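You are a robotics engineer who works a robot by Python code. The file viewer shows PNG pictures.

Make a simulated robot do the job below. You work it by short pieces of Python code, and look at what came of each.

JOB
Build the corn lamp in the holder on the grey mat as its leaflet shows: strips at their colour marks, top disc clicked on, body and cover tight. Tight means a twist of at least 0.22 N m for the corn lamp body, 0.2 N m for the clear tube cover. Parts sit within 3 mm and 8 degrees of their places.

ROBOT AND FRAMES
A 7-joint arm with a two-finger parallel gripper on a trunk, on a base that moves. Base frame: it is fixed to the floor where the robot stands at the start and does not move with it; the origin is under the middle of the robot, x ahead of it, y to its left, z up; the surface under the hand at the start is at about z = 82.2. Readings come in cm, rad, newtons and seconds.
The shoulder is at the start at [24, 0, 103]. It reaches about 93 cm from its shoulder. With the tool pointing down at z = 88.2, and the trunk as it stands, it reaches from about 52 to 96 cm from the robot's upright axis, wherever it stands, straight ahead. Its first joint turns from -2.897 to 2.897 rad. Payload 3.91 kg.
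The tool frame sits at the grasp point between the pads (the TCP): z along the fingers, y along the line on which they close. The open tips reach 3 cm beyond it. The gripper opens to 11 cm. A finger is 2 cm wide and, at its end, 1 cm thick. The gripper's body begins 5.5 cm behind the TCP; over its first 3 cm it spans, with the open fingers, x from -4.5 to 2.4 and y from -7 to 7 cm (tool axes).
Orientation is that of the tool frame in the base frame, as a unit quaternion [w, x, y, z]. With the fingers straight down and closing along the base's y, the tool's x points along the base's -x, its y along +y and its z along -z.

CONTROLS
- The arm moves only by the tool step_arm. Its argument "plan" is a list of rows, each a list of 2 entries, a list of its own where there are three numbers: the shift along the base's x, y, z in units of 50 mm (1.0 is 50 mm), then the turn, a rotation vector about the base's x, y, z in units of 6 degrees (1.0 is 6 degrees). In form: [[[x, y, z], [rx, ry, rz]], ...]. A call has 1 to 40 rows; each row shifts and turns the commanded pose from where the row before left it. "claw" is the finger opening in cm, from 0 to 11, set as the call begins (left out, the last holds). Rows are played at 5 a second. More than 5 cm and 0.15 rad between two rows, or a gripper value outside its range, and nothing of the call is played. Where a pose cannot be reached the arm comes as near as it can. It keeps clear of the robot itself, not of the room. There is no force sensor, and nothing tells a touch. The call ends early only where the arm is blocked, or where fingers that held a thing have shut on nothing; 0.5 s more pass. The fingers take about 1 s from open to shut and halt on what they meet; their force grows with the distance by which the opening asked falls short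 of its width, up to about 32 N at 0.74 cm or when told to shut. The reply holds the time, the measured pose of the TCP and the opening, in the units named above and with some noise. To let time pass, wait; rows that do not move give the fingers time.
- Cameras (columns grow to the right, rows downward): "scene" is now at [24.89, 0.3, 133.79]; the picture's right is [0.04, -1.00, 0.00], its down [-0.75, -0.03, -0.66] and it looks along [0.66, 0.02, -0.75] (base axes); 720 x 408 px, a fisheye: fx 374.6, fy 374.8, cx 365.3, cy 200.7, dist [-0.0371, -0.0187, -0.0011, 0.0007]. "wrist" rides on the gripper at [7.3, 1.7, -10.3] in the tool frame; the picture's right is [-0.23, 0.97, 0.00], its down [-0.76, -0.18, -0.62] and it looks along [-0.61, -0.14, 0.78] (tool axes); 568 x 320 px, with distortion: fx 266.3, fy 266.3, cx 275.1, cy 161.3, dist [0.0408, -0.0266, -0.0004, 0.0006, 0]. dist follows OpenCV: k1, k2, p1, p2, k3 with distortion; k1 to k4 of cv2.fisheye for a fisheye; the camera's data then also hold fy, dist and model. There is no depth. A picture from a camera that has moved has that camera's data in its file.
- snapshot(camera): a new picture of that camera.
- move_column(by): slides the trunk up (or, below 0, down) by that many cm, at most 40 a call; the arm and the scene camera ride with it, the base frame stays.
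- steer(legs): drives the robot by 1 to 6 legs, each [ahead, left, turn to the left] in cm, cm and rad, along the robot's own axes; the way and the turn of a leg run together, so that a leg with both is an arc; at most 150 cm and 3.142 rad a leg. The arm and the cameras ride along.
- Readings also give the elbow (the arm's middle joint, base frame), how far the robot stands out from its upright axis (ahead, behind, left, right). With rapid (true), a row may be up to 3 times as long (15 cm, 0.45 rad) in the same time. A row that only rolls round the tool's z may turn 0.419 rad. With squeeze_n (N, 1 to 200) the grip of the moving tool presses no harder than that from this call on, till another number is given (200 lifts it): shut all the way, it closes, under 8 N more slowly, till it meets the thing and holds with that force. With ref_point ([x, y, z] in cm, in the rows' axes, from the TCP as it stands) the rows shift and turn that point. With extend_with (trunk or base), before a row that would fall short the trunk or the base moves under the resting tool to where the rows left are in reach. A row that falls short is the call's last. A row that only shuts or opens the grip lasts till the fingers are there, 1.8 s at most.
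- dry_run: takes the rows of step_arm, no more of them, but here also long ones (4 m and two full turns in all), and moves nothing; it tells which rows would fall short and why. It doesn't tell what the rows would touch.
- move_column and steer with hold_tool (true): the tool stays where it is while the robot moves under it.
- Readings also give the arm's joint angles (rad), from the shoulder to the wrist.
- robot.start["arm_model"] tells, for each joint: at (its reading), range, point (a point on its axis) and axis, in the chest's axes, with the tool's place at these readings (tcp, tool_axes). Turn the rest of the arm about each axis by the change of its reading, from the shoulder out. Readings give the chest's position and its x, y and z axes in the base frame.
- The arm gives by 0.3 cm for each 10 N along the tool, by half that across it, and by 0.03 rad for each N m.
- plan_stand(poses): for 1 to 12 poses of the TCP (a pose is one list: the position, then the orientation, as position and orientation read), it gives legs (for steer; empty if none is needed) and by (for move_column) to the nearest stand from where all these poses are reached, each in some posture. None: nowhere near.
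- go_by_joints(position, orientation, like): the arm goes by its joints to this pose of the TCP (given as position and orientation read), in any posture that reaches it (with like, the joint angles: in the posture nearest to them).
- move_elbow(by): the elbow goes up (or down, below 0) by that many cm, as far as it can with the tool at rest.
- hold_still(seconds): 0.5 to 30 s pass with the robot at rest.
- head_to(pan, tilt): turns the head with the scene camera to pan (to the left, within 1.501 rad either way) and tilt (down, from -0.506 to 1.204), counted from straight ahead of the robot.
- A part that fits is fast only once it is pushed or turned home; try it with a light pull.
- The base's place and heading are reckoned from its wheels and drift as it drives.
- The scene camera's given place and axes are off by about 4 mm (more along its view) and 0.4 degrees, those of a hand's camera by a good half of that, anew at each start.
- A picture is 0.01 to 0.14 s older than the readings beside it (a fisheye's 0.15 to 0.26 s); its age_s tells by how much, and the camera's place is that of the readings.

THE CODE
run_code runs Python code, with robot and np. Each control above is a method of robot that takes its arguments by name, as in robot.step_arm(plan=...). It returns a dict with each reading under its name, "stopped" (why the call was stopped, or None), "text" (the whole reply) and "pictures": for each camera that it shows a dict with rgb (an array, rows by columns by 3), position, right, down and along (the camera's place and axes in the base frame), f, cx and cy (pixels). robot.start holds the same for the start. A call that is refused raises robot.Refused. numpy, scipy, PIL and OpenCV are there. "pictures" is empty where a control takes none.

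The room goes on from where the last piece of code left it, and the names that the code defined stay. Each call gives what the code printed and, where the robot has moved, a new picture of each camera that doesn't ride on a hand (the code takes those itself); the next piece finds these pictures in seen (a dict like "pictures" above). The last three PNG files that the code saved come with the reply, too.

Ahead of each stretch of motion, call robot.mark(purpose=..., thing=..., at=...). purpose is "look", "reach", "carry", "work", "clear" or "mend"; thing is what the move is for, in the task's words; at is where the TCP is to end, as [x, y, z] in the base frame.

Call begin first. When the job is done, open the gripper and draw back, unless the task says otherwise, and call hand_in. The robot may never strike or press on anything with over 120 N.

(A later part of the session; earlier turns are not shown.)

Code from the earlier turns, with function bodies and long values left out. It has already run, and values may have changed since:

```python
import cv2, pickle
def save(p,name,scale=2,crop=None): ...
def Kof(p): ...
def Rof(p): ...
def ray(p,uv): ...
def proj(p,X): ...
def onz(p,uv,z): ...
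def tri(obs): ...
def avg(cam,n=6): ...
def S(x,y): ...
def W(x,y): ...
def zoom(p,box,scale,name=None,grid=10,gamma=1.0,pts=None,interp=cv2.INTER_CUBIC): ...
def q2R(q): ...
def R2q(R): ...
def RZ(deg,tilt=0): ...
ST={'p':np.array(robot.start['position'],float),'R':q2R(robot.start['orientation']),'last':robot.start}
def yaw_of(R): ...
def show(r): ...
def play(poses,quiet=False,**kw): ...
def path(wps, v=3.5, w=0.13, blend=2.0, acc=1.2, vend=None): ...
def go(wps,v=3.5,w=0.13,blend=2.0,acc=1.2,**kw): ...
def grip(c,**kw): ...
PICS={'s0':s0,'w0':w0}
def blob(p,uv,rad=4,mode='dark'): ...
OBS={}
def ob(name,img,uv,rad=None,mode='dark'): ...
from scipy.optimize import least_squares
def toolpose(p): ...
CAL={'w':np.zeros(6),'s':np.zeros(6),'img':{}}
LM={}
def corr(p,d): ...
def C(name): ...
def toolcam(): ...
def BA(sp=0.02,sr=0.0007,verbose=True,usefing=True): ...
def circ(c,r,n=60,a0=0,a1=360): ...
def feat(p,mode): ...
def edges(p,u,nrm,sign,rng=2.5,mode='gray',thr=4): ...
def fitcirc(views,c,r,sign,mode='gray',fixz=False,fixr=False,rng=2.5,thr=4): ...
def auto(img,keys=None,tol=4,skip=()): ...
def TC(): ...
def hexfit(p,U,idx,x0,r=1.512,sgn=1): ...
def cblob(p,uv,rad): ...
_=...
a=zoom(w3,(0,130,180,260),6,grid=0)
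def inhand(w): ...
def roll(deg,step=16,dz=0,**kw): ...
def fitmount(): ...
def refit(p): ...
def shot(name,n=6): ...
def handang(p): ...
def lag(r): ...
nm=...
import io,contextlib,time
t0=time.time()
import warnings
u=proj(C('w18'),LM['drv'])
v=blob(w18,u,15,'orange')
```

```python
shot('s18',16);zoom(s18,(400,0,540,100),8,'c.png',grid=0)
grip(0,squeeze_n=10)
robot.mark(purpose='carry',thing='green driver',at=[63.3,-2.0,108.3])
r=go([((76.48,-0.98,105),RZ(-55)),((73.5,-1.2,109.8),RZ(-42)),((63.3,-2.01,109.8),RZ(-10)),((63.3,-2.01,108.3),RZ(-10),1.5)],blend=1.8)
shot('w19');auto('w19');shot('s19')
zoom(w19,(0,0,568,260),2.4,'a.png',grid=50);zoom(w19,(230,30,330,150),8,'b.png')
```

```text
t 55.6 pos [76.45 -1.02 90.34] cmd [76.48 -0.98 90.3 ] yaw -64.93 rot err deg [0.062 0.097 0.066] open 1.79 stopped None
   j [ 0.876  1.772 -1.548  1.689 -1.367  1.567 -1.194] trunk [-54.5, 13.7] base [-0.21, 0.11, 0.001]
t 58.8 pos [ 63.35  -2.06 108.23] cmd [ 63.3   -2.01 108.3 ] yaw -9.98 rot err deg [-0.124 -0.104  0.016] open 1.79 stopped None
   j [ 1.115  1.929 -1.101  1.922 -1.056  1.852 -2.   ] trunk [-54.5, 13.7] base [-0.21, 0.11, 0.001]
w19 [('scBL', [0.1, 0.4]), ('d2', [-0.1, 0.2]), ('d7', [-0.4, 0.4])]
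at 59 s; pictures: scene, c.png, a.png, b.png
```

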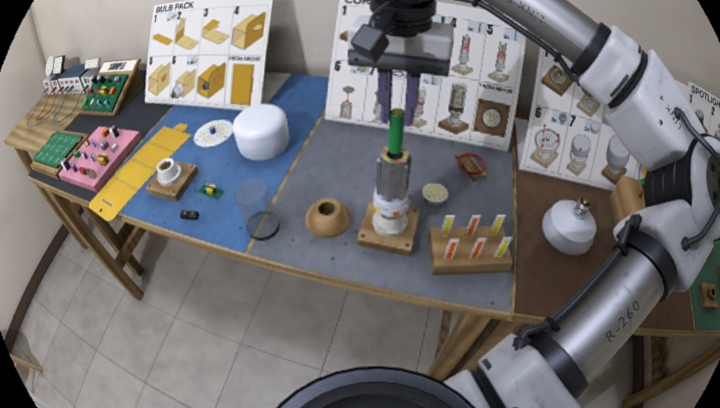

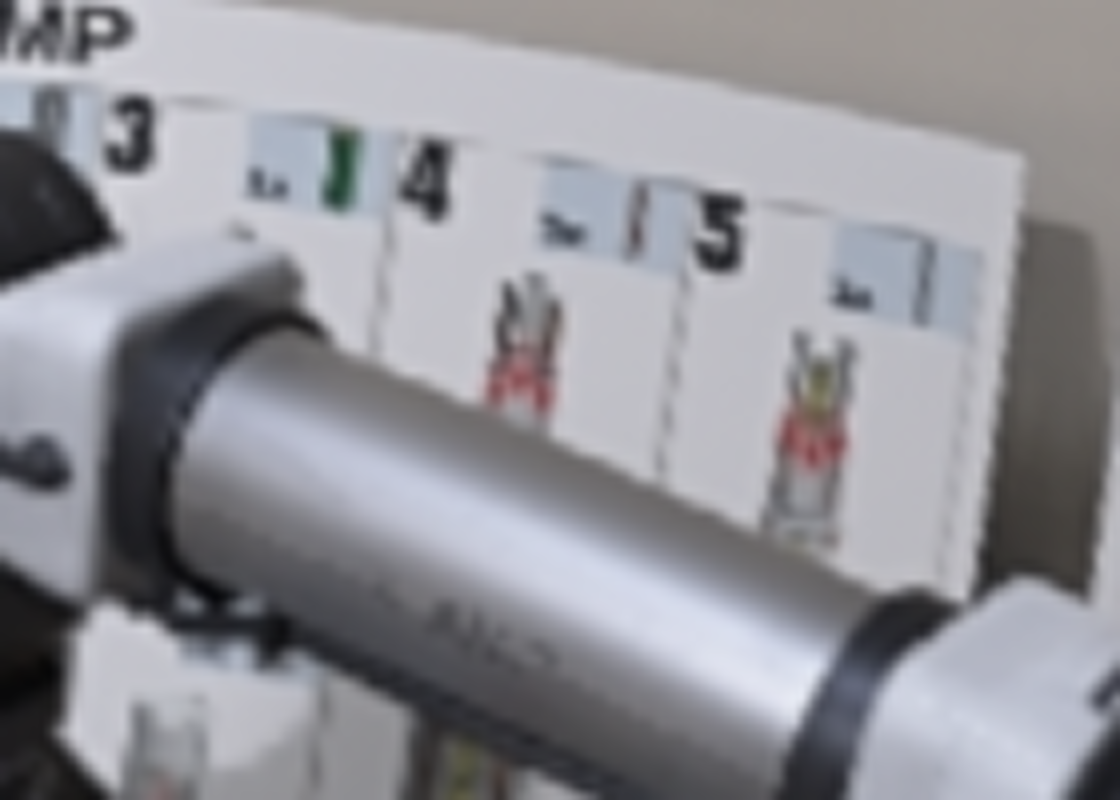

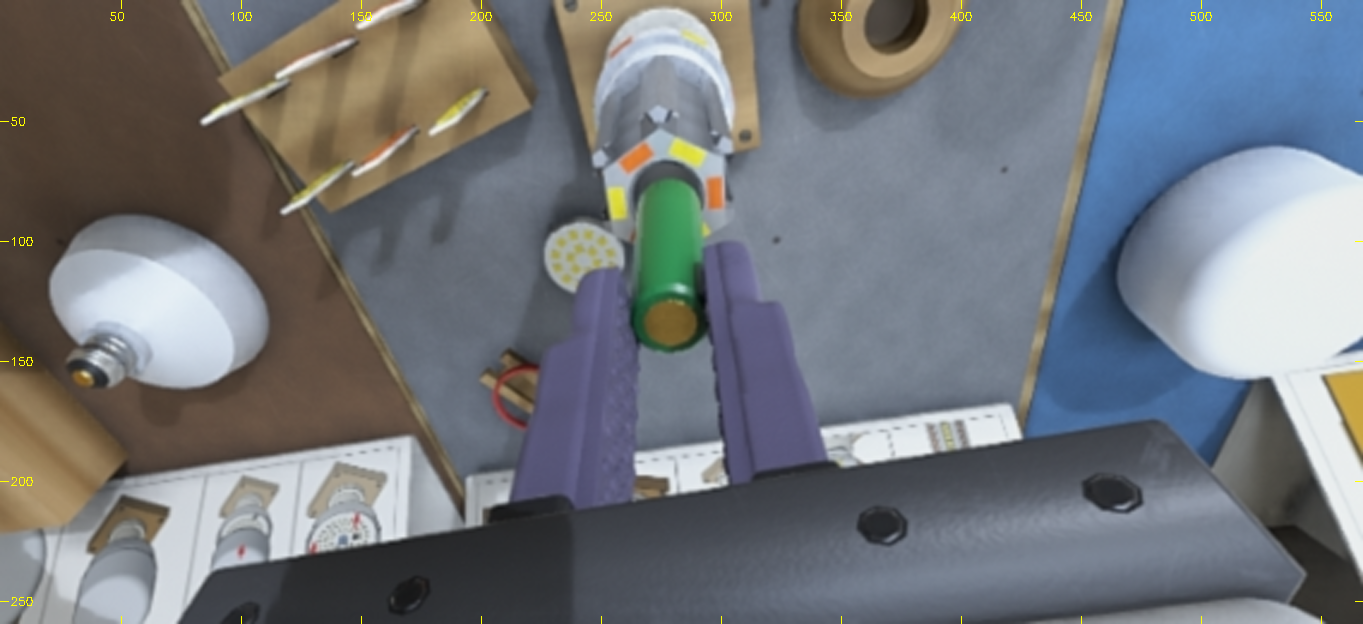

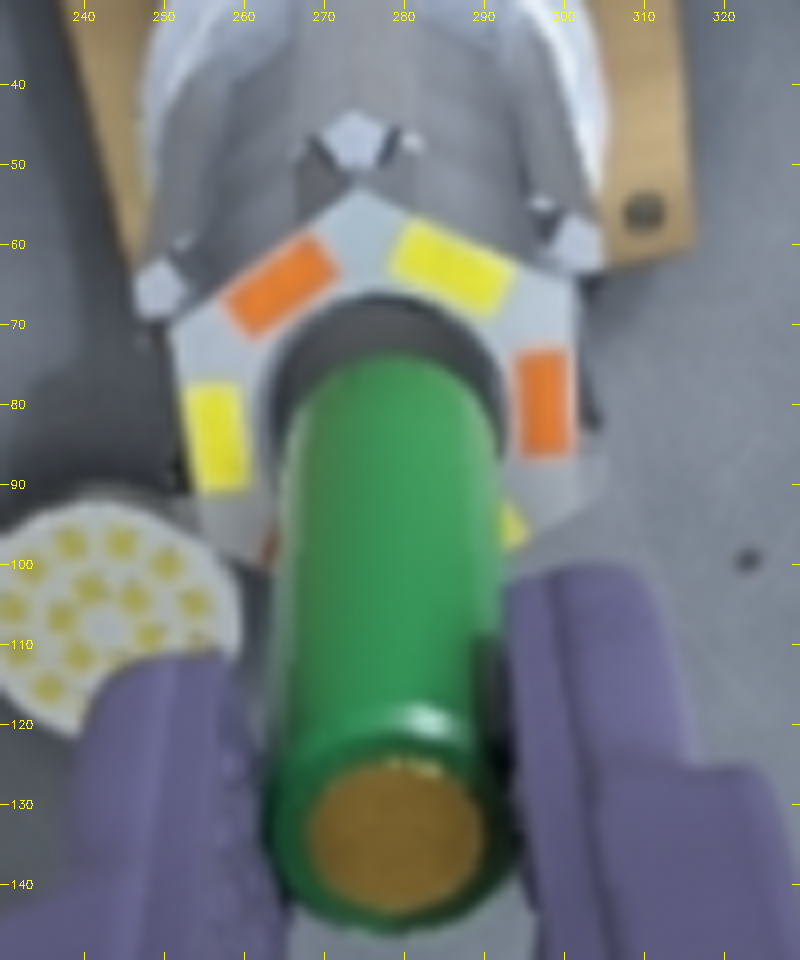

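```python
LAMP=np.array([63.31,-2.01,99.45,72.7])
def markpos(k,L=None):
    L=LAMP if L is None else L;a=np.radians(L[3]+60*np.array(k));return np.stack([L[0]+1.512*np.cos(a),L[1]+1.512*np.sin(a),L[2]+0*a],-1)
def findmarks(img,ks=range(6),tol=5):
    p=C(img);a=p['rgb'].astype(float);f=(a[...,0]-a[...,2]);out={}
    for k in ks:
        c=markpos(k);an=np.radians(LAMP[3]+60*k);n=np.array([np.cos(an),np.sin(an),0]);t=np.array([-n[1],n[0],0])
        u=proj(p,c);Q=proj(p,[c+n*i*.25+t*j*.5 for i,j in [(1,1),(1,-1),(-1,-1),(-1,1)]]);area=cv2.contourArea(Q.astype(np.float32))
        if Q.min()<2 or Q[:,0].max()>f.shape[1]-3 or Q[:,1].max()>f.shape[0]-3: continue
        M=cv2.moments(Q.astype(np.float32));uc=np.array([M['m10'],M['m01']])/M['m00'];s=np.zeros(2);yy,xx=np.mgrid[:f.shape[0],:f.shape[1]];ok=True
        for it in range(5):
            m0=cv2.fillConvexPoly(np.zeros(f.shape,np.uint8),np.round((Q+s)*16).astype(np.int32),1,shift=4);m=cv2.dilate(m0,np.ones((3,3),np.uint8),iterations=2)>0;ring=(cv2.dilate(m0,np.ones((3,3),np.uint8),iterations=3)>0)&~m
            bg=np.median(f[ring]);pk=np.percentile(f[m0>0],70)
            if pk-bg<25: ok=False;break
            w=np.clip(((f-bg)/(pk-bg)-.25)/.3,0,1)*m;s=np.array([(w*xx).sum(),(w*yy).sum()])/w.sum()-uc
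        if ok and 0.88<w.sum()/area<1.25 and np.linalg.norm(s)<tol: out[k]=u+s
    return out
def lampfit(img,ks=range(6),free=True):
    m=findmarks(img,ks);p=C(img);U=np.array(list(m.values()));k=list(m)
    s=least_squares(lambda x:np.r_[(proj(p,markpos(k,x))-U).ravel()/.15,(x[2]-LAMP[2])/(1 if free else .03),(x[3]-LAMP[3])/(10 if free else .2)],LAMP.copy())
    print(img,'marks',k,'lamp',s.x,'res',np.abs(s.fun[:-2]).max().round(2)*.15);return s.x,m
L,m=lampfit('w19')
tp,tR=toolpose(w19)
for w in ['w18','w19']:
    tp,tR=toolpose(PICS[w]);y=yaw_of(tR)
    d=fitcirc([(w,110+y,235+y)],tp-[0,0,8.05],0.93,-1,'green',fixz=True);print(tp,onz(C(w),blob(PICS[w],(279,134),14,'orange'),tp[2]-1.88))
```

```text
w19 marks [0, 1, 2, 3] lamp [63.358 -2.054 99.54  72.743] res 0.087
circle [76.482 -0.934 82.295  0.882] n 62 med 0.04
[76.481 -0.995 90.345] [76.526 -0.998 88.465]
circle [ 63.459  -1.982 100.176   0.907] n 62 med 0.05
[ 63.359  -2.027 108.226] [ 63.488  -2.052 106.346]
at 59 s; pictures: none, as the robot has not moved
```

```python
robot.mark(purpose='carry',thing='green driver',at=[63.22,-2.03,102.7])
r=go([((63.21,-2.03,108.0),None,.4),((63.21,-2.03,106.8),None,.5),((63.21,-2.03,102.72),None,1.1)],acc=.4,blend=.1)
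shot('w20');auto('w20')
L,m=lampfit('w20');print(blob(w20,(279,134),14,'orange'),blob(w19,(279,134),14,'orange'))
zoom(w20,(210,40,350,180),6,'b.png')
```

```text
t 61.1 pos [ 63.22  -2.08 102.57] cmd [ 63.21  -2.03 102.72] yaw -10.10 rot err deg [-0.124 -0.104 -0.098] open 1.79 stopped None
   j [ 1.131  1.854 -1.182  2.025 -1.14   1.78  -1.972] trunk [-54.5, 13.7] base [-0.21, 0.11, 0.001]
w20 [('scFR', [-0.6, -0.0]), ('d1', [-1.1, -0.1]), ('d2', [-0.9, -0.4]), ('d7', [-1.2, -0.2])]
w20 marks [2] lamp [63.253 -2.09  99.45  72.7  ] res 0.0
[279.145 134.05 ] [279.162 134.059]
at 61 s; pictures: scene, b.png
```

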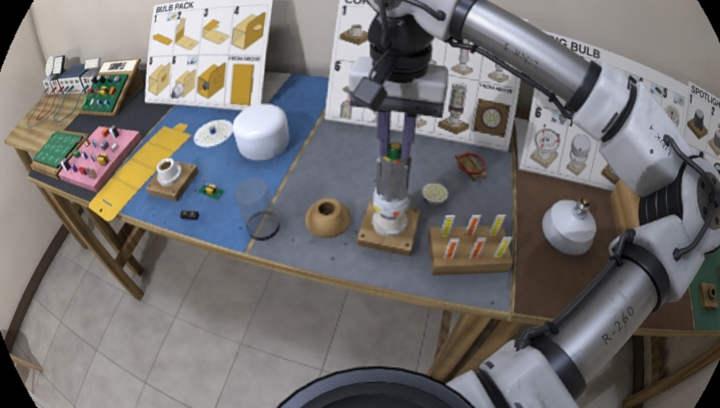

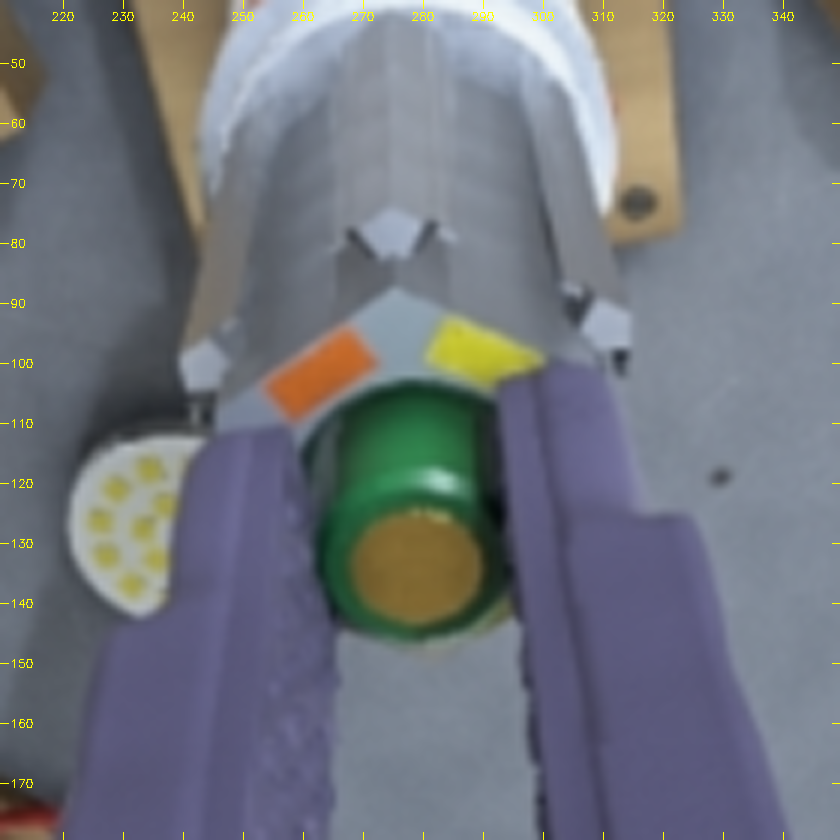

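```python
robot.mark(purpose='clear',thing='green driver',at=[63.22,-2.03,102.7])
grip(4.6)
shot('w21',10);auto('w21');shot('s21',10)
L,m=lampfit('w21')
zoom(w21,(225,60,335,170),9,'a.png',gamma=.8);zoom(s21,(425,200,525,285),10,'b.png');zoom(w21,(0,0,220,130),6,'c.png')
```

```text
t 61.9 pos [ 63.21  -2.08 102.58] cmd [ 63.21  -2.03 102.72] yaw -10.10 rot err deg [-0.124 -0.104 -0.098] open 4.6 stopped None
   j [ 1.131  1.852 -1.182  2.025 -1.14   1.78  -1.972] trunk [-54.5, 13.7] base [-0.21, 0.11, 0.001]
w21 [('scFR', [-0.6, -0.0]), ('d1', [-1.1, -0.1]), ('d7', [-1.2, -0.2])]
w21 marks [0, 1, 2, 3, 4, 5] lamp [63.3   -2.118 99.352 72.602] res 0.219
at 62 s; pictures: scene, a.png, b.png, c.png
```

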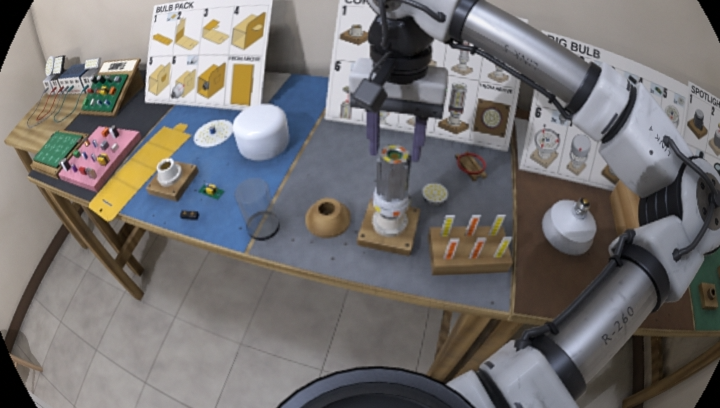

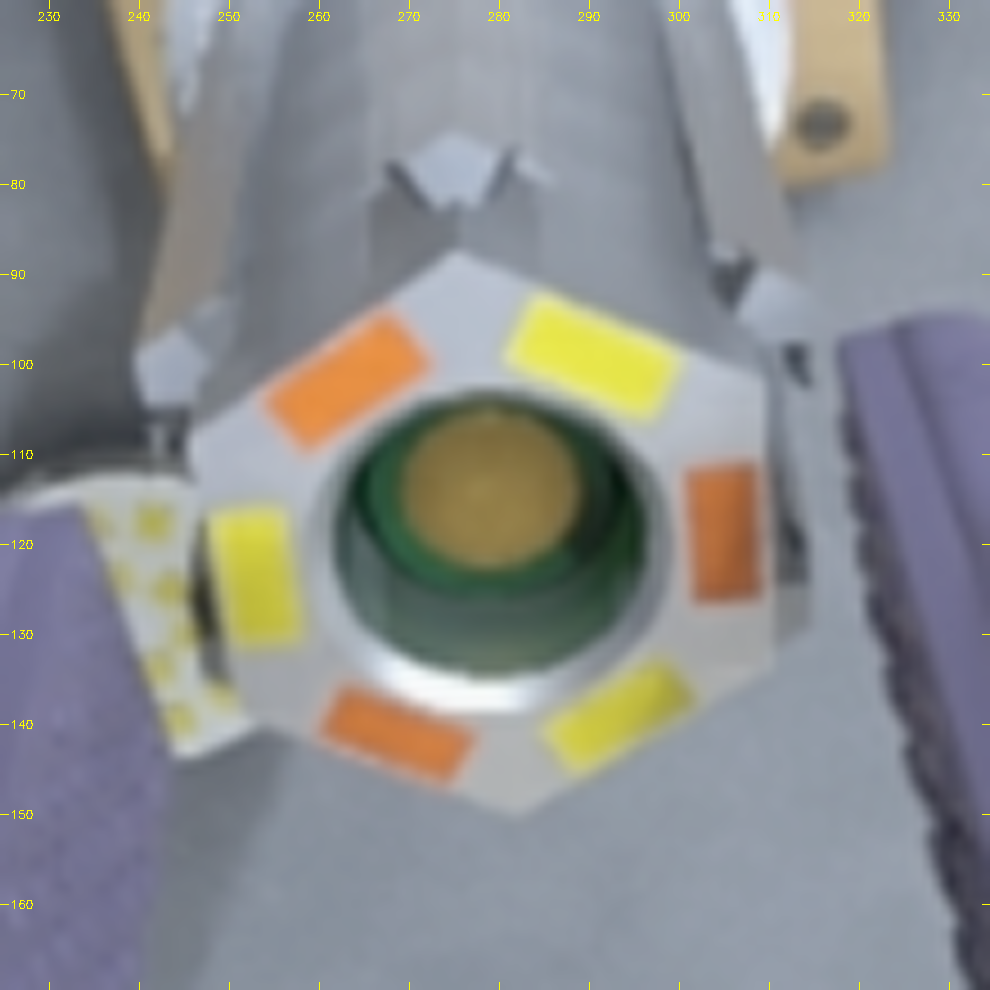

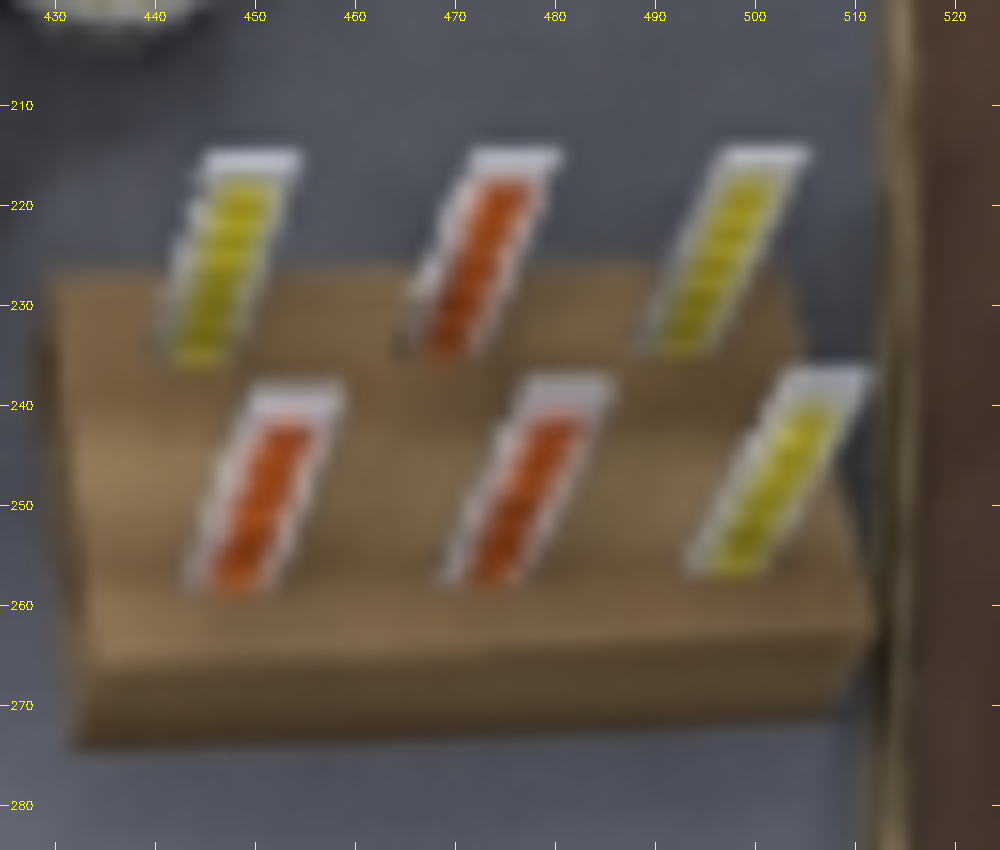

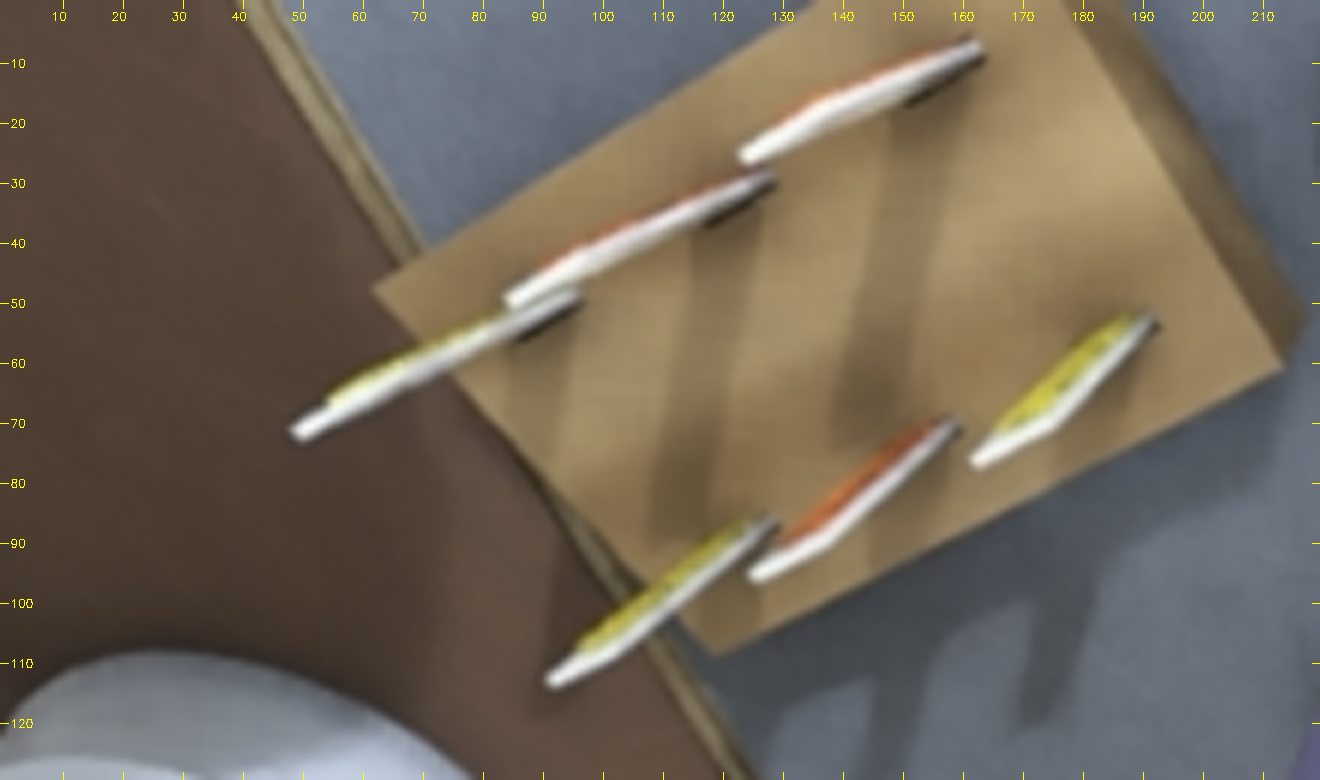

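```python
for w in ['w19','w21']:
    for k,u in findmarks(w).items(): OBS.setdefault('lm%d'%k,{})[w]=u
for k in OBS: OBS[k].pop('w20',None)
auto('s21');auto('s18')
for k,u in findmarks('s18').items(): OBS.setdefault('lm%d'%k,{})['s18']=u
BA(sp=0.04,sr=0.0012,verbose=False)
for w in ['w19','w21','s18']: lampfit(w)
SC={'A':[(130.3,21.3),(268,71.5),(454.3,238.7)],'B':[(90.5,45.7),(235,80.5),(481.4,237.7)],'C':[(54.5,68.5),(203,89.3),(507.6,236.8)],'D':[(168.7,73),(277.8,104.3),(449.8,215.3)],'E':[(131,92.3),(247,112),(476,214.8)],'F':[(96.5,110.2),(217.2,119.7),(501.3,214.4)]}
STR={}
for k,v in SC.items():
    STR[k],e=tri([(C(i),u) for i,u in zip(['w21','w0','s21'],v)]);print(k,STR[k],e)
print(onz(C('w21'),[(161.5,76.5),(175.5,69.3)],STR['D'][2]),onz(C('w0'),[(272.5,105.5),(283.2,103)],STR['D'][2]))
a,_=tri([(C('w21'),(213.3,60.8)),(C('w0'),(295.3,94.8)),(C('s21'),(429.3,226.3))]);print(a,_)
print(onz(C('w21'),[(118.8,108.8),(61.5,47.8)],a[2]),onz(C('w0'),[(283,42),(191.5,69.5)],a[2]))
print('slot',onz(C('w0'),[(270,58.5),(240,66.5),(211.5,74),(278,89),(250,96),(223,103)],a[2]))
print('driver top',tri([(C('w21'),blob(w21,(279,114),12,'orange')),(C('s21'),(394.7,157))]))
tp=toolpose(w21)[0];print([onz(C('w21'),(279,114),z) for z in [98,98.3,98.6]])
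```

```text
s21 [('scFR', [-0.1, -0.1]), ('scFL', [-0.0, -0.1]), ('d4', [-0.1, -0.0]), ('d8', [-0.0, 0.2]), ('d9', [-0.1, 0.0]), ('d10', [0.1, -0.1]), ('d12', [0.2, 0.1])]
s18 [('scFR', [-0.3, -0.1]), ('scFL', [-0.1, -0.1]), ('scBR', [-0.2, -0.3]), ('d4', [-0.1, -0.1]), ('d7', [-0.1, -0.5]), ('d8', [-0.1, 0.2]), ('d9', [-0.2, -0.1]), ('d10', [0.1, -0.0])]
w [-0.224 -0.171 -0.145] [0.043 0.146 0.247] sd [0.021 0.046 0.06 ] [0.06  0.067 0.077]
s [-0.193  0.091  0.187] [-0.19  -0.037  0.274] fing [0.987 2.995]
{'s0': 0.74, 's18': 0.46, 's21': 0.28, 'w0': 0.7, 'w1': 0.42, 'w10': 0.41, 'w11': 0.43, 'w12': 0.33, 'w13': 0.24, 'w14': 0.37, 'w15': 0.47, 'w16': 0.73, 'w17': 0.34, 'w18': 0.4, 'w19': 0.19, 'w2': 0.25, 'w21': 0.3, 'w3': 0.53, 'w4': 0.25, 'w5': 0.5, 'w6': 0.41, 'w7': 0.37, 'w8': 0.33, 'w9': 0.74, 'fing': 0.64, 'prior': 0.6, 'flatsc': 0.81, 'flatbm': 0.41}
w19 marks [0, 1, 2, 3] lamp [63.329 -2.054 99.54  72.762] res 0.087
w21 marks [0, 1, 2, 3, 4, 5] lamp [63.326 -2.059 99.382 72.596] res 0.2085
Traceback (most recent call last):
  File "code32", line 8, in <module>
    for w in ['w19','w21','s18']: lampfit(w)
                                  ~~~~~~~^^^
  File "code29", line 21, in lampfit
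    s=least_squares(lambda x:np.r_[(proj(p,markpos(k,x))-U).ravel()/.15,(x[2]-LAMP[2])/(1 if free else .03),(x[3]-LAMP[3])/(10 if free else .2)],LAMP.copy())
  File "code29", line 21, in <lambda>
    s=least_squares(lambda x:np.r_[(proj(p,markpos(k,x))-U).ravel()/.15,(x[2]-LAMP[2])/(1 if free else .03),(x[3]-LAMP[3])/(10 if free else .2)],LAMP.copy())
                                    ~~~~^^^^^^^^^^^^^^^^
  File "code2", line 16, in proj
    u=u.reshape(-1,2); return u if len(u)>1 else u[0]
      ^^^^^^^^^
AttributeError: 'NoneType' object has no attribute 'reshape'
at 62 s; pictures: none, as the robot has not moved
```

```python
print({k:LM[k] for k in LM if k[:2]=='lm'})
SC={'A':[(130.3,21.3),(268,71.5),(454.3,238.7)],'B':[(90.5,45.7),(235,80.5),(481.4,237.7)],'C':[(54.5,68.5),(203,89.3),(507.6,236.8)],'D':[(168.7,73),(277.8,104.3),(449.8,215.3)],'E':[(131,92.3),(247,112),(476,214.8)],'F':[(96.5,110.2),(217.2,119.7),(501.3,214.4)]}
STR={}
for k,v in SC.items():
    STR[k],e=tri([(C(i),u) for i,u in zip(['w21','w0','s21'],v)]);print(k,STR[k],e)
print(onz(C('w21'),[(161.5,76.5),(175.5,69.3)],STR['D'][2]),onz(C('w0'),[(272.5,105.5),(283.2,103)],STR['D'][2]))
a,_=tri([(C('w21'),(213.3,60.8)),(C('w0'),(295.3,94.8)),(C('s21'),(429.3,226.3))]);print(a,_)
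print(onz(C('w21'),[(118.8,108.8),(61.5,47.8)],a[2]),onz(C('w0'),[(283,42),(191.5,69.5)],a[2]))
print('slot',onz(C('w0'),[(270,58.5),(240,66.5),(211.5,74),(278,89),(250,96),(223,103)],a[2]))
print([onz(C('w21'),(279,114),z) for z in [98,98.3,98.6]])
tc=TC();print('bar ends',onz(tc,[(90,237),(485,174)],-5.5))
zoom(s21,(345,20,460,170),7,'a.png',gamma=.7)
```

```text
{'lm0': array([63.991, -0.654, 98.988]), 'lm1': array([62.472, -0.986, 99.03 ]), 'lm2': array([62.011, -2.475, 99.016]), 'lm3': array([63.084, -3.635, 98.966])}
A [ 55.84  -11.12   90.116] [array([-0.4,  0.6]), array([ 0.1, -0. ]), array([-0.2,  0.2])]
B [ 55.978 -15.262  90.182] [array([-0.5,  0.5]), array([0.1, 0.1]), array([-0.3,  0.3])]
C [ 56.152 -19.488  90.17 ] [array([-0.4,  0.4]), array([-0.1,  0.2]), array([-0.4,  0.3])]
D [ 60.247 -10.941  90.057] [array([-0.2,  0.4]), array([ 0. , -0.1]), array([-0.1,  0.1])]
E [ 60.362 -15.113  90.126] [array([-0.2,  0.4]), array([ 0., -0.]), array([-0.2,  0.2])]
F [ 60.527 -19.341  90.119] [array([-0.2,  0.6]), array([-0.2, -0.2]), array([-0.4,  0.2])]
[[ 60.236 -11.673  90.057]
 [ 60.191 -10.178  90.057]] [[ 60.267 -11.653  90.057]
 [ 60.244 -10.234  90.057]]
[61.925 -8.579 84.956] [array([-0.3,  0.2]), array([0.4, 0.2]), array([0.1, 0.3])]
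[[ 62.358 -21.351  84.956]
 [ 54.976 -21.653  84.956]] [[ 54.412  -8.863  84.956]
 [ 55.005 -21.789  84.956]]
slot [[ 56.023 -10.986  84.956]
 [ 56.114 -15.214  84.956]
 [ 56.201 -19.369  84.956]
 [ 60.426 -10.889  84.956]
 [ 60.527 -15.118  84.956]
 [ 60.675 -19.347  84.956]]
[array([63.584, -2.135, 98.   ]), array([63.431, -2.077, 98.3  ]), array([63.279, -2.018, 98.6  ])]
bar ends [[ 2.311 -5.279 -5.5  ]
 [ 2.276  5.448 -5.5  ]]
at 62 s; pictures: a.png
```

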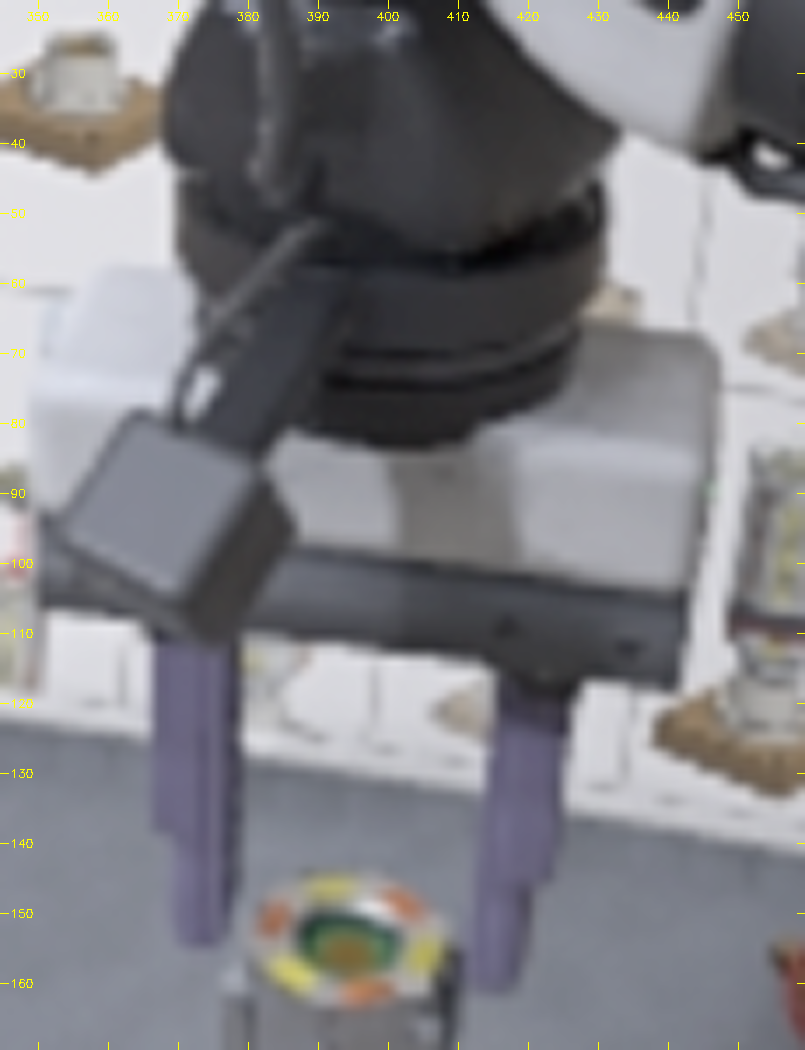

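```python
LMOBS={k:OBS.pop(k) for k in list(OBS) if k[:2]=='lm'}
for k in LMOBS: LM.pop(k,None)
LAMP=np.array([63.325,-2.04,99.46,72.7])
for k in STR: STR[k]=STR[k]+[0.03,0.0,0]
a=STR['A']
robot.mark(purpose='reach',thing='orange strip',at=[a[0],a[1],91.9])
r=go([((63.0,-2.3,104.8),RZ(-9)),((a[0],a[1],103.5),RZ(1.9)),((a[0],a[1],94.5),RZ(1.9)),((a[0],a[1],91.9),RZ(1.9),1.2)],blend=1.8,claw=3.0)
shot('w22',8);shot('s22')
zoom(w22,(0,0,568,260),2.4,'a.png',grid=50);zoom(w22,(235,60,325,160),10,'b.png')
```

```text
t 64.7 pos [ 55.9  -11.12  91.85] cmd [ 55.87 -11.12  91.9 ] yaw 1.60 rot err deg [ 0.113  0.116 -0.296] open 3.1 stopped None
   j [ 1.517  1.698 -1.333  2.325 -1.314  1.653 -2.335] trunk [-54.5, 13.7] base [-0.21, 0.11, 0.001]
at 65 s; pictures: scene, a.png, b.png
```

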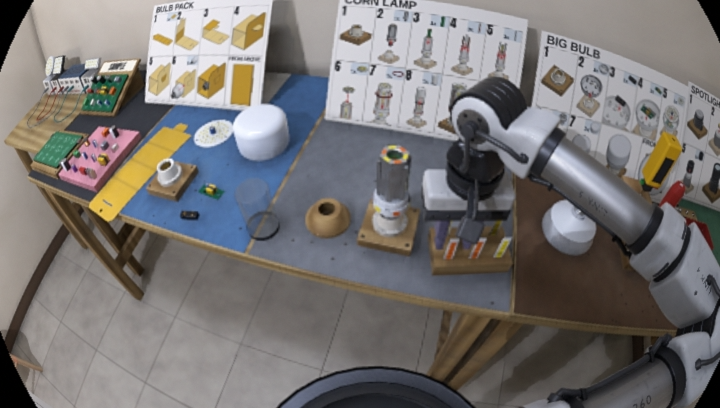

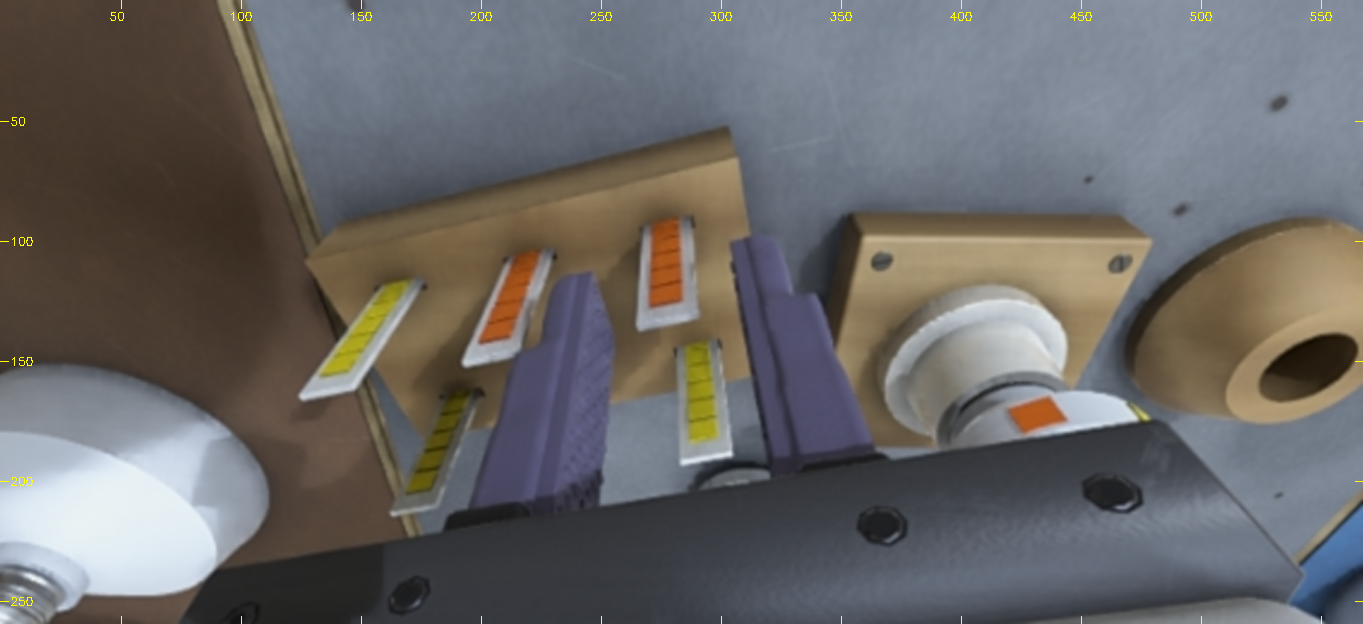

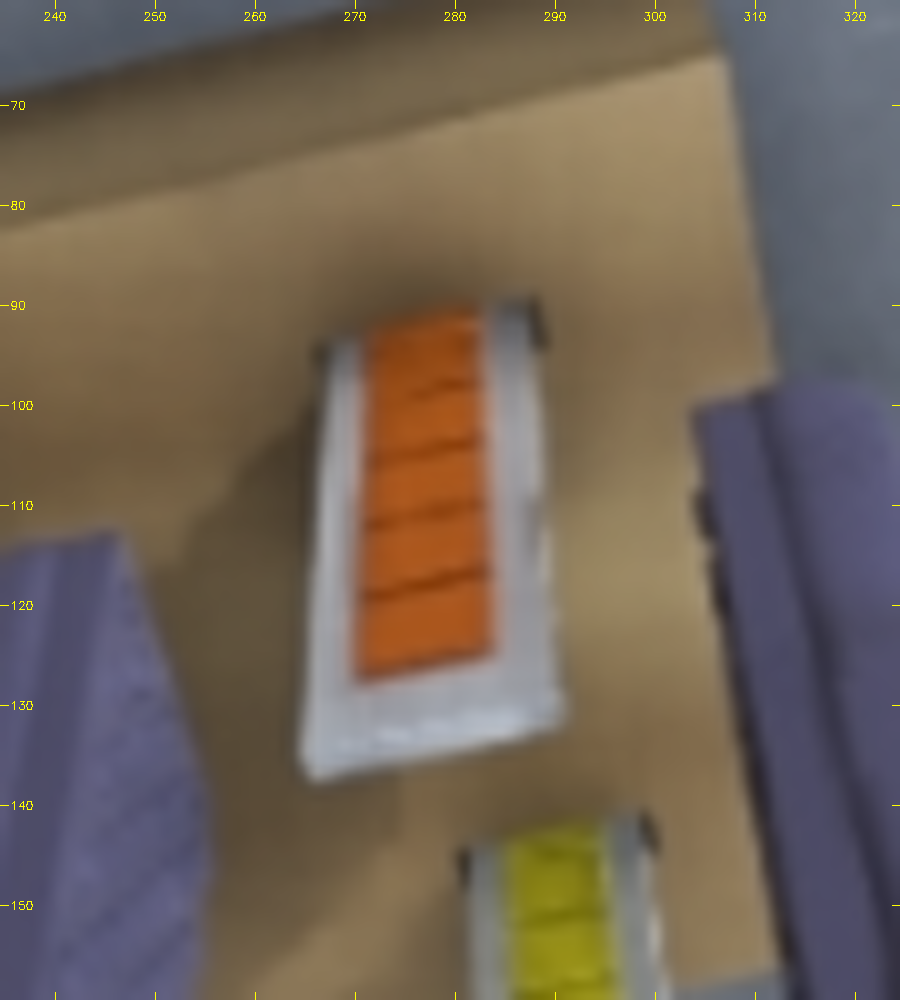

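```python
shot('s22',20);zoom(s22,(320,0,535,150),6.5,'a.png',grid=0)
auto('w22');BA(sp=0.04,sr=0.0012,verbose=False)
U22={'A':(277.8,133.2),'B':(204,149),'C':(135.8,163.3),'D':(293.7,190.3)}
for k,u in U22.items():
    X,e=tri([(C(i),u) for i,u in zip(['w21','w0','s21'],SC[k])]+[(C('w22'),u)]);print(k,X,e)
print(onz(C('w22'),[(264.6,137.8),(291.4,132)],90.1),toolpose(w22)[0])
grip(0,squeeze_n=10)
shot('w23',8);zoom(w23,(235,60,325,160),10,'b.png')
```

```text
w22 [('scFR', [-0.7, 0.6]), ('scFL', [-0.6, 0.4]), ('d4', [-0.9, 0.3]), ('d8', [-0.7, 0.5]), ('d11', [-0.8, -0.1])]
w [-0.226 -0.172 -0.15 ] [0.041 0.162 0.225] sd [0.02  0.046 0.06 ] [0.059 0.063 0.071]
s [-0.179  0.089  0.176] [-0.192 -0.049  0.247] fing [0.987 2.995]
{'s0': 0.74, 's18': 0.47, 's21': 0.29, 'w0': 0.7, 'w1': 0.42, 'w10': 0.37, 'w11': 0.45, 'w12': 0.33, 'w13': 0.24, 'w14': 0.37, 'w15': 0.51, 'w16': 0.74, 'w17': 0.37, 'w18': 0.4, 'w19': 0.28, 'w2': 0.23, 'w21': 0.43, 'w22': 0.51, 'w3': 0.52, 'w4': 0.25, 'w5': 0.5, 'w6': 0.39, 'w7': 0.4, 'w8': 0.34, 'w9': 0.78, 'fing': 0.68, 'prior': 0.59, 'flatsc': 0.75, 'flatbm': 0.41}
A [ 55.84  -11.119  90.142] [array([-0.4,  0.5]), array([ 0.2, -0. ]), array([-0.2,  0.1]), array([-0.2, -0.2])]
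B [ 55.98  -15.272  90.203] [array([-0.6,  0.6]), array([0.1, 0.2]), array([-0.2,  0.3]), array([ 0.4, -0.3])]
C [ 56.162 -19.488  90.18 ] [array([-0.3,  0.4]), array([-0.1,  0.2]), array([-0.4,  0.3]), array([-0.4, -0.1])]
D [ 60.239 -10.942  90.103] [array([-0.3,  0.4]), array([ 0., -0.]), array([-0.1, -0. ]), array([ 0.2, -0.5])]
[[ 56.022 -11.872  90.1  ]
 [ 55.955 -10.39   90.1  ]] [ 55.916 -11.108  91.859]
t 66.5 pos [ 55.9  -11.1   91.84] cmd [ 55.87 -11.12  91.9 ] yaw 1.60 rot err deg [ 0.115  0.002 -0.296] open 1.32 stopped None
   j [ 1.517  1.698 -1.333  2.327 -1.314  1.653 -2.335] trunk [-54.5, 13.7] base [-0.21, 0.11, 0.001]
at 67 s; pictures: scene, a.png, b.png
```

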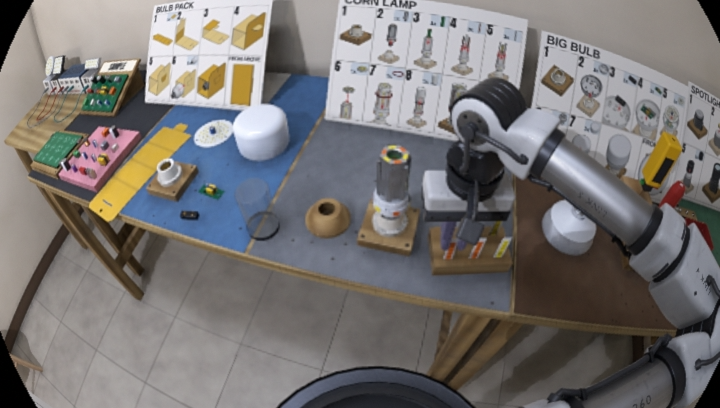

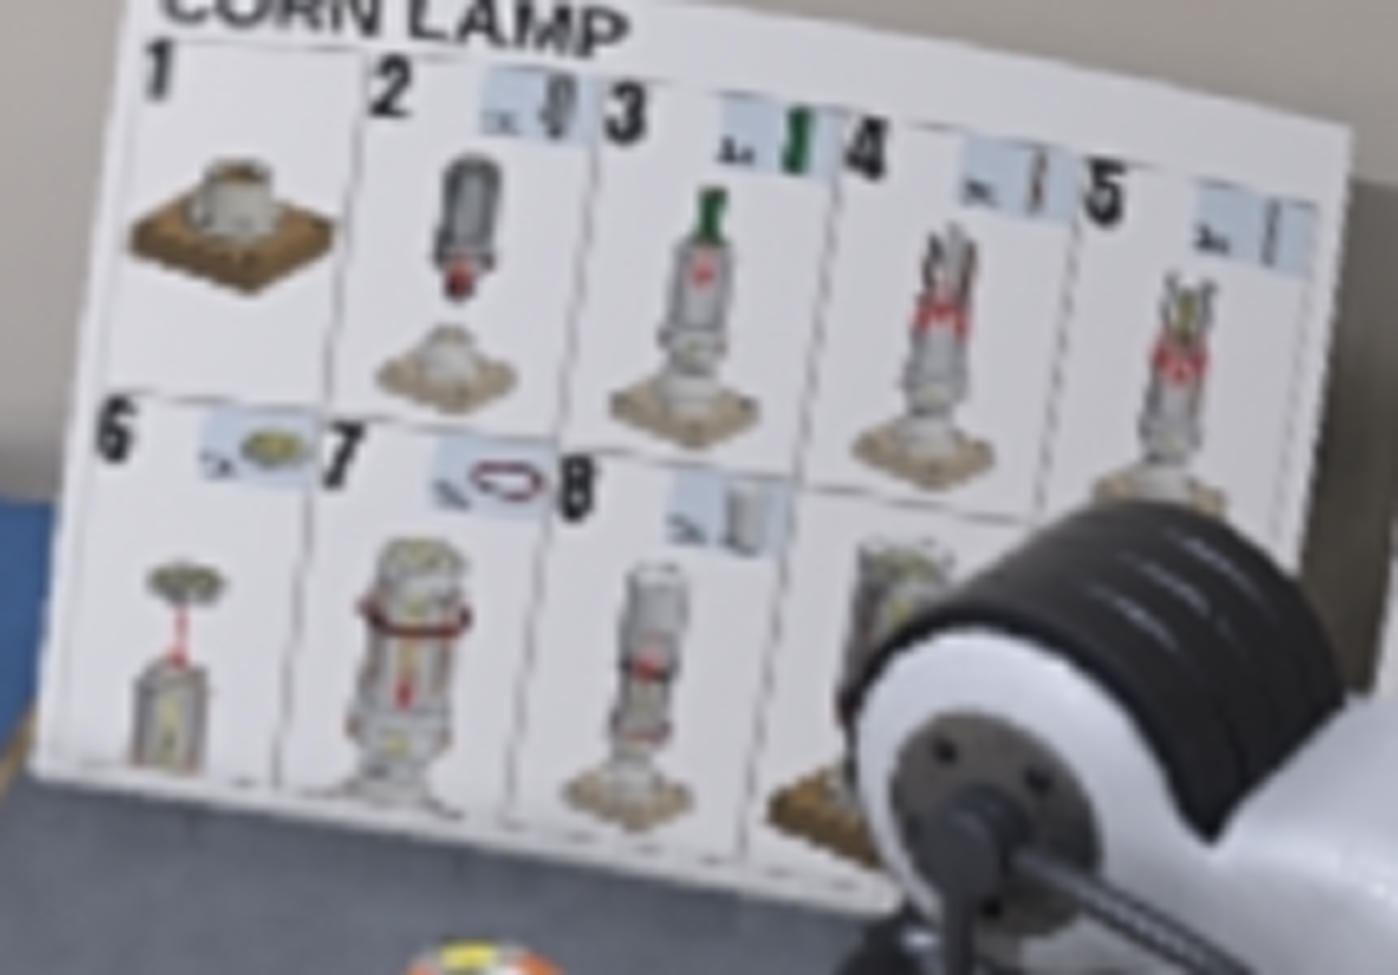

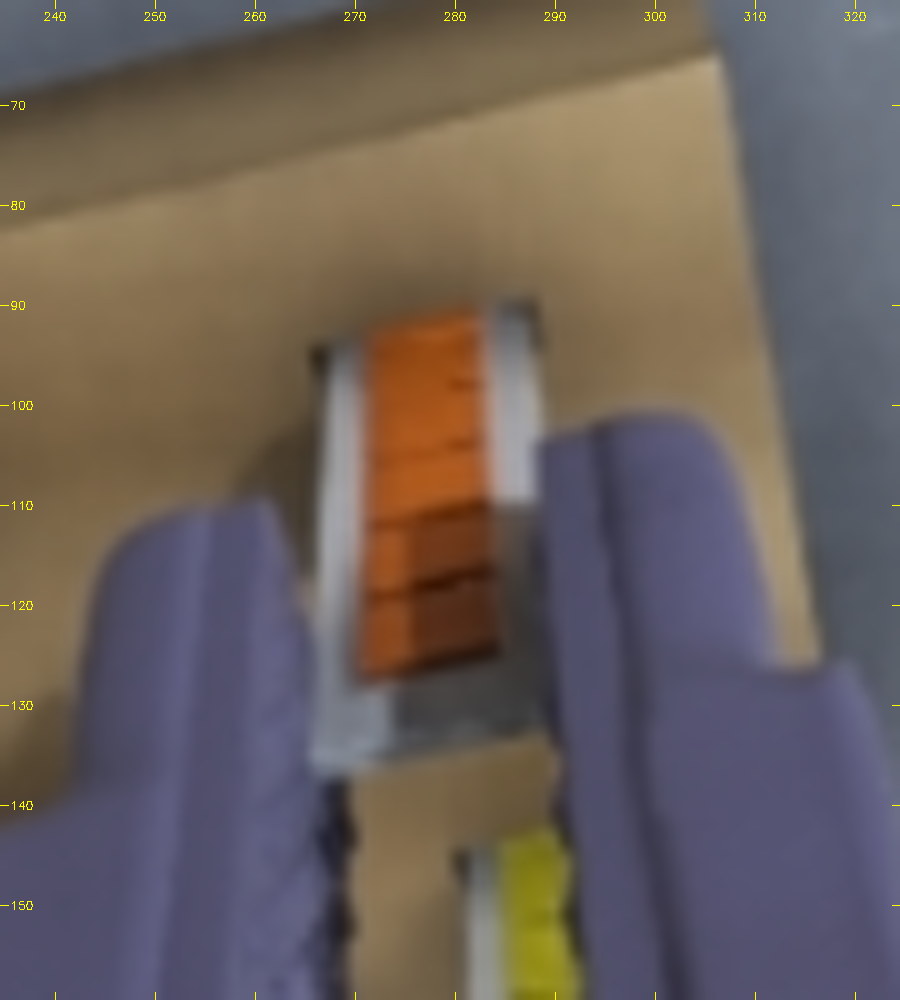

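```python
def face(k):
    a=np.radians(LAMP[3]+60*k);n=np.array([np.cos(a),np.sin(a),0]);return n,np.array([n[1],-n[0],0])   # outward normal (tool x), tool y
def fpos(k,rad,lat,z): n,t=face(k);return np.r_[(LAMP[:3]+n*rad+t*lat)[:2],z]
tgt=fpos(2,2.05,0,109.3);p=ST['p']
robot.mark(purpose='carry',thing='orange strip',at=list(tgt))
r=go([(p+[0,0,3.2],None,1.3),((p[0],p[1],106),RZ(4)),(np.r_[(0.7*p+0.3*tgt)[:2],110.3],RZ(7)),(tgt+[0,0,1],RZ(12.7)),(tgt,None,1)],blend=1.5)
shot('w24',10);shot('s24',10);auto('w24')
zoom(w24,(240,35,320,150),10,'a.png');zoom(s24,(365,90,425,185),11,'b.png',gamma=.8)
```

```text
t 69.4 pos [ 61.35  -2.5  109.34] cmd [ 61.325  -2.491 109.3  ] yaw 12.40 rot err deg [-0.127  0.101 -0.298] open 1.31 stopped None
   j [ 1.183  1.984 -1.082  1.955 -0.984  1.826 -2.405] trunk [-54.5, 13.7] base [-0.21, 0.11, 0.001]
w24 [('scFR', [-0.9, 0.1]), ('scFL', [-0.8, -0.0]), ('d1', [-0.8, 0.1]), ('d3', [-0.7, -0.0]), ('d4', [-0.9, 0.1]), ('d7', [-0.7, -0.0]), ('d9', [-0.9, 0.1]), ('d10', [-0.8, 0.0])]
at 69 s; pictures: scene, a.png, b.png
```

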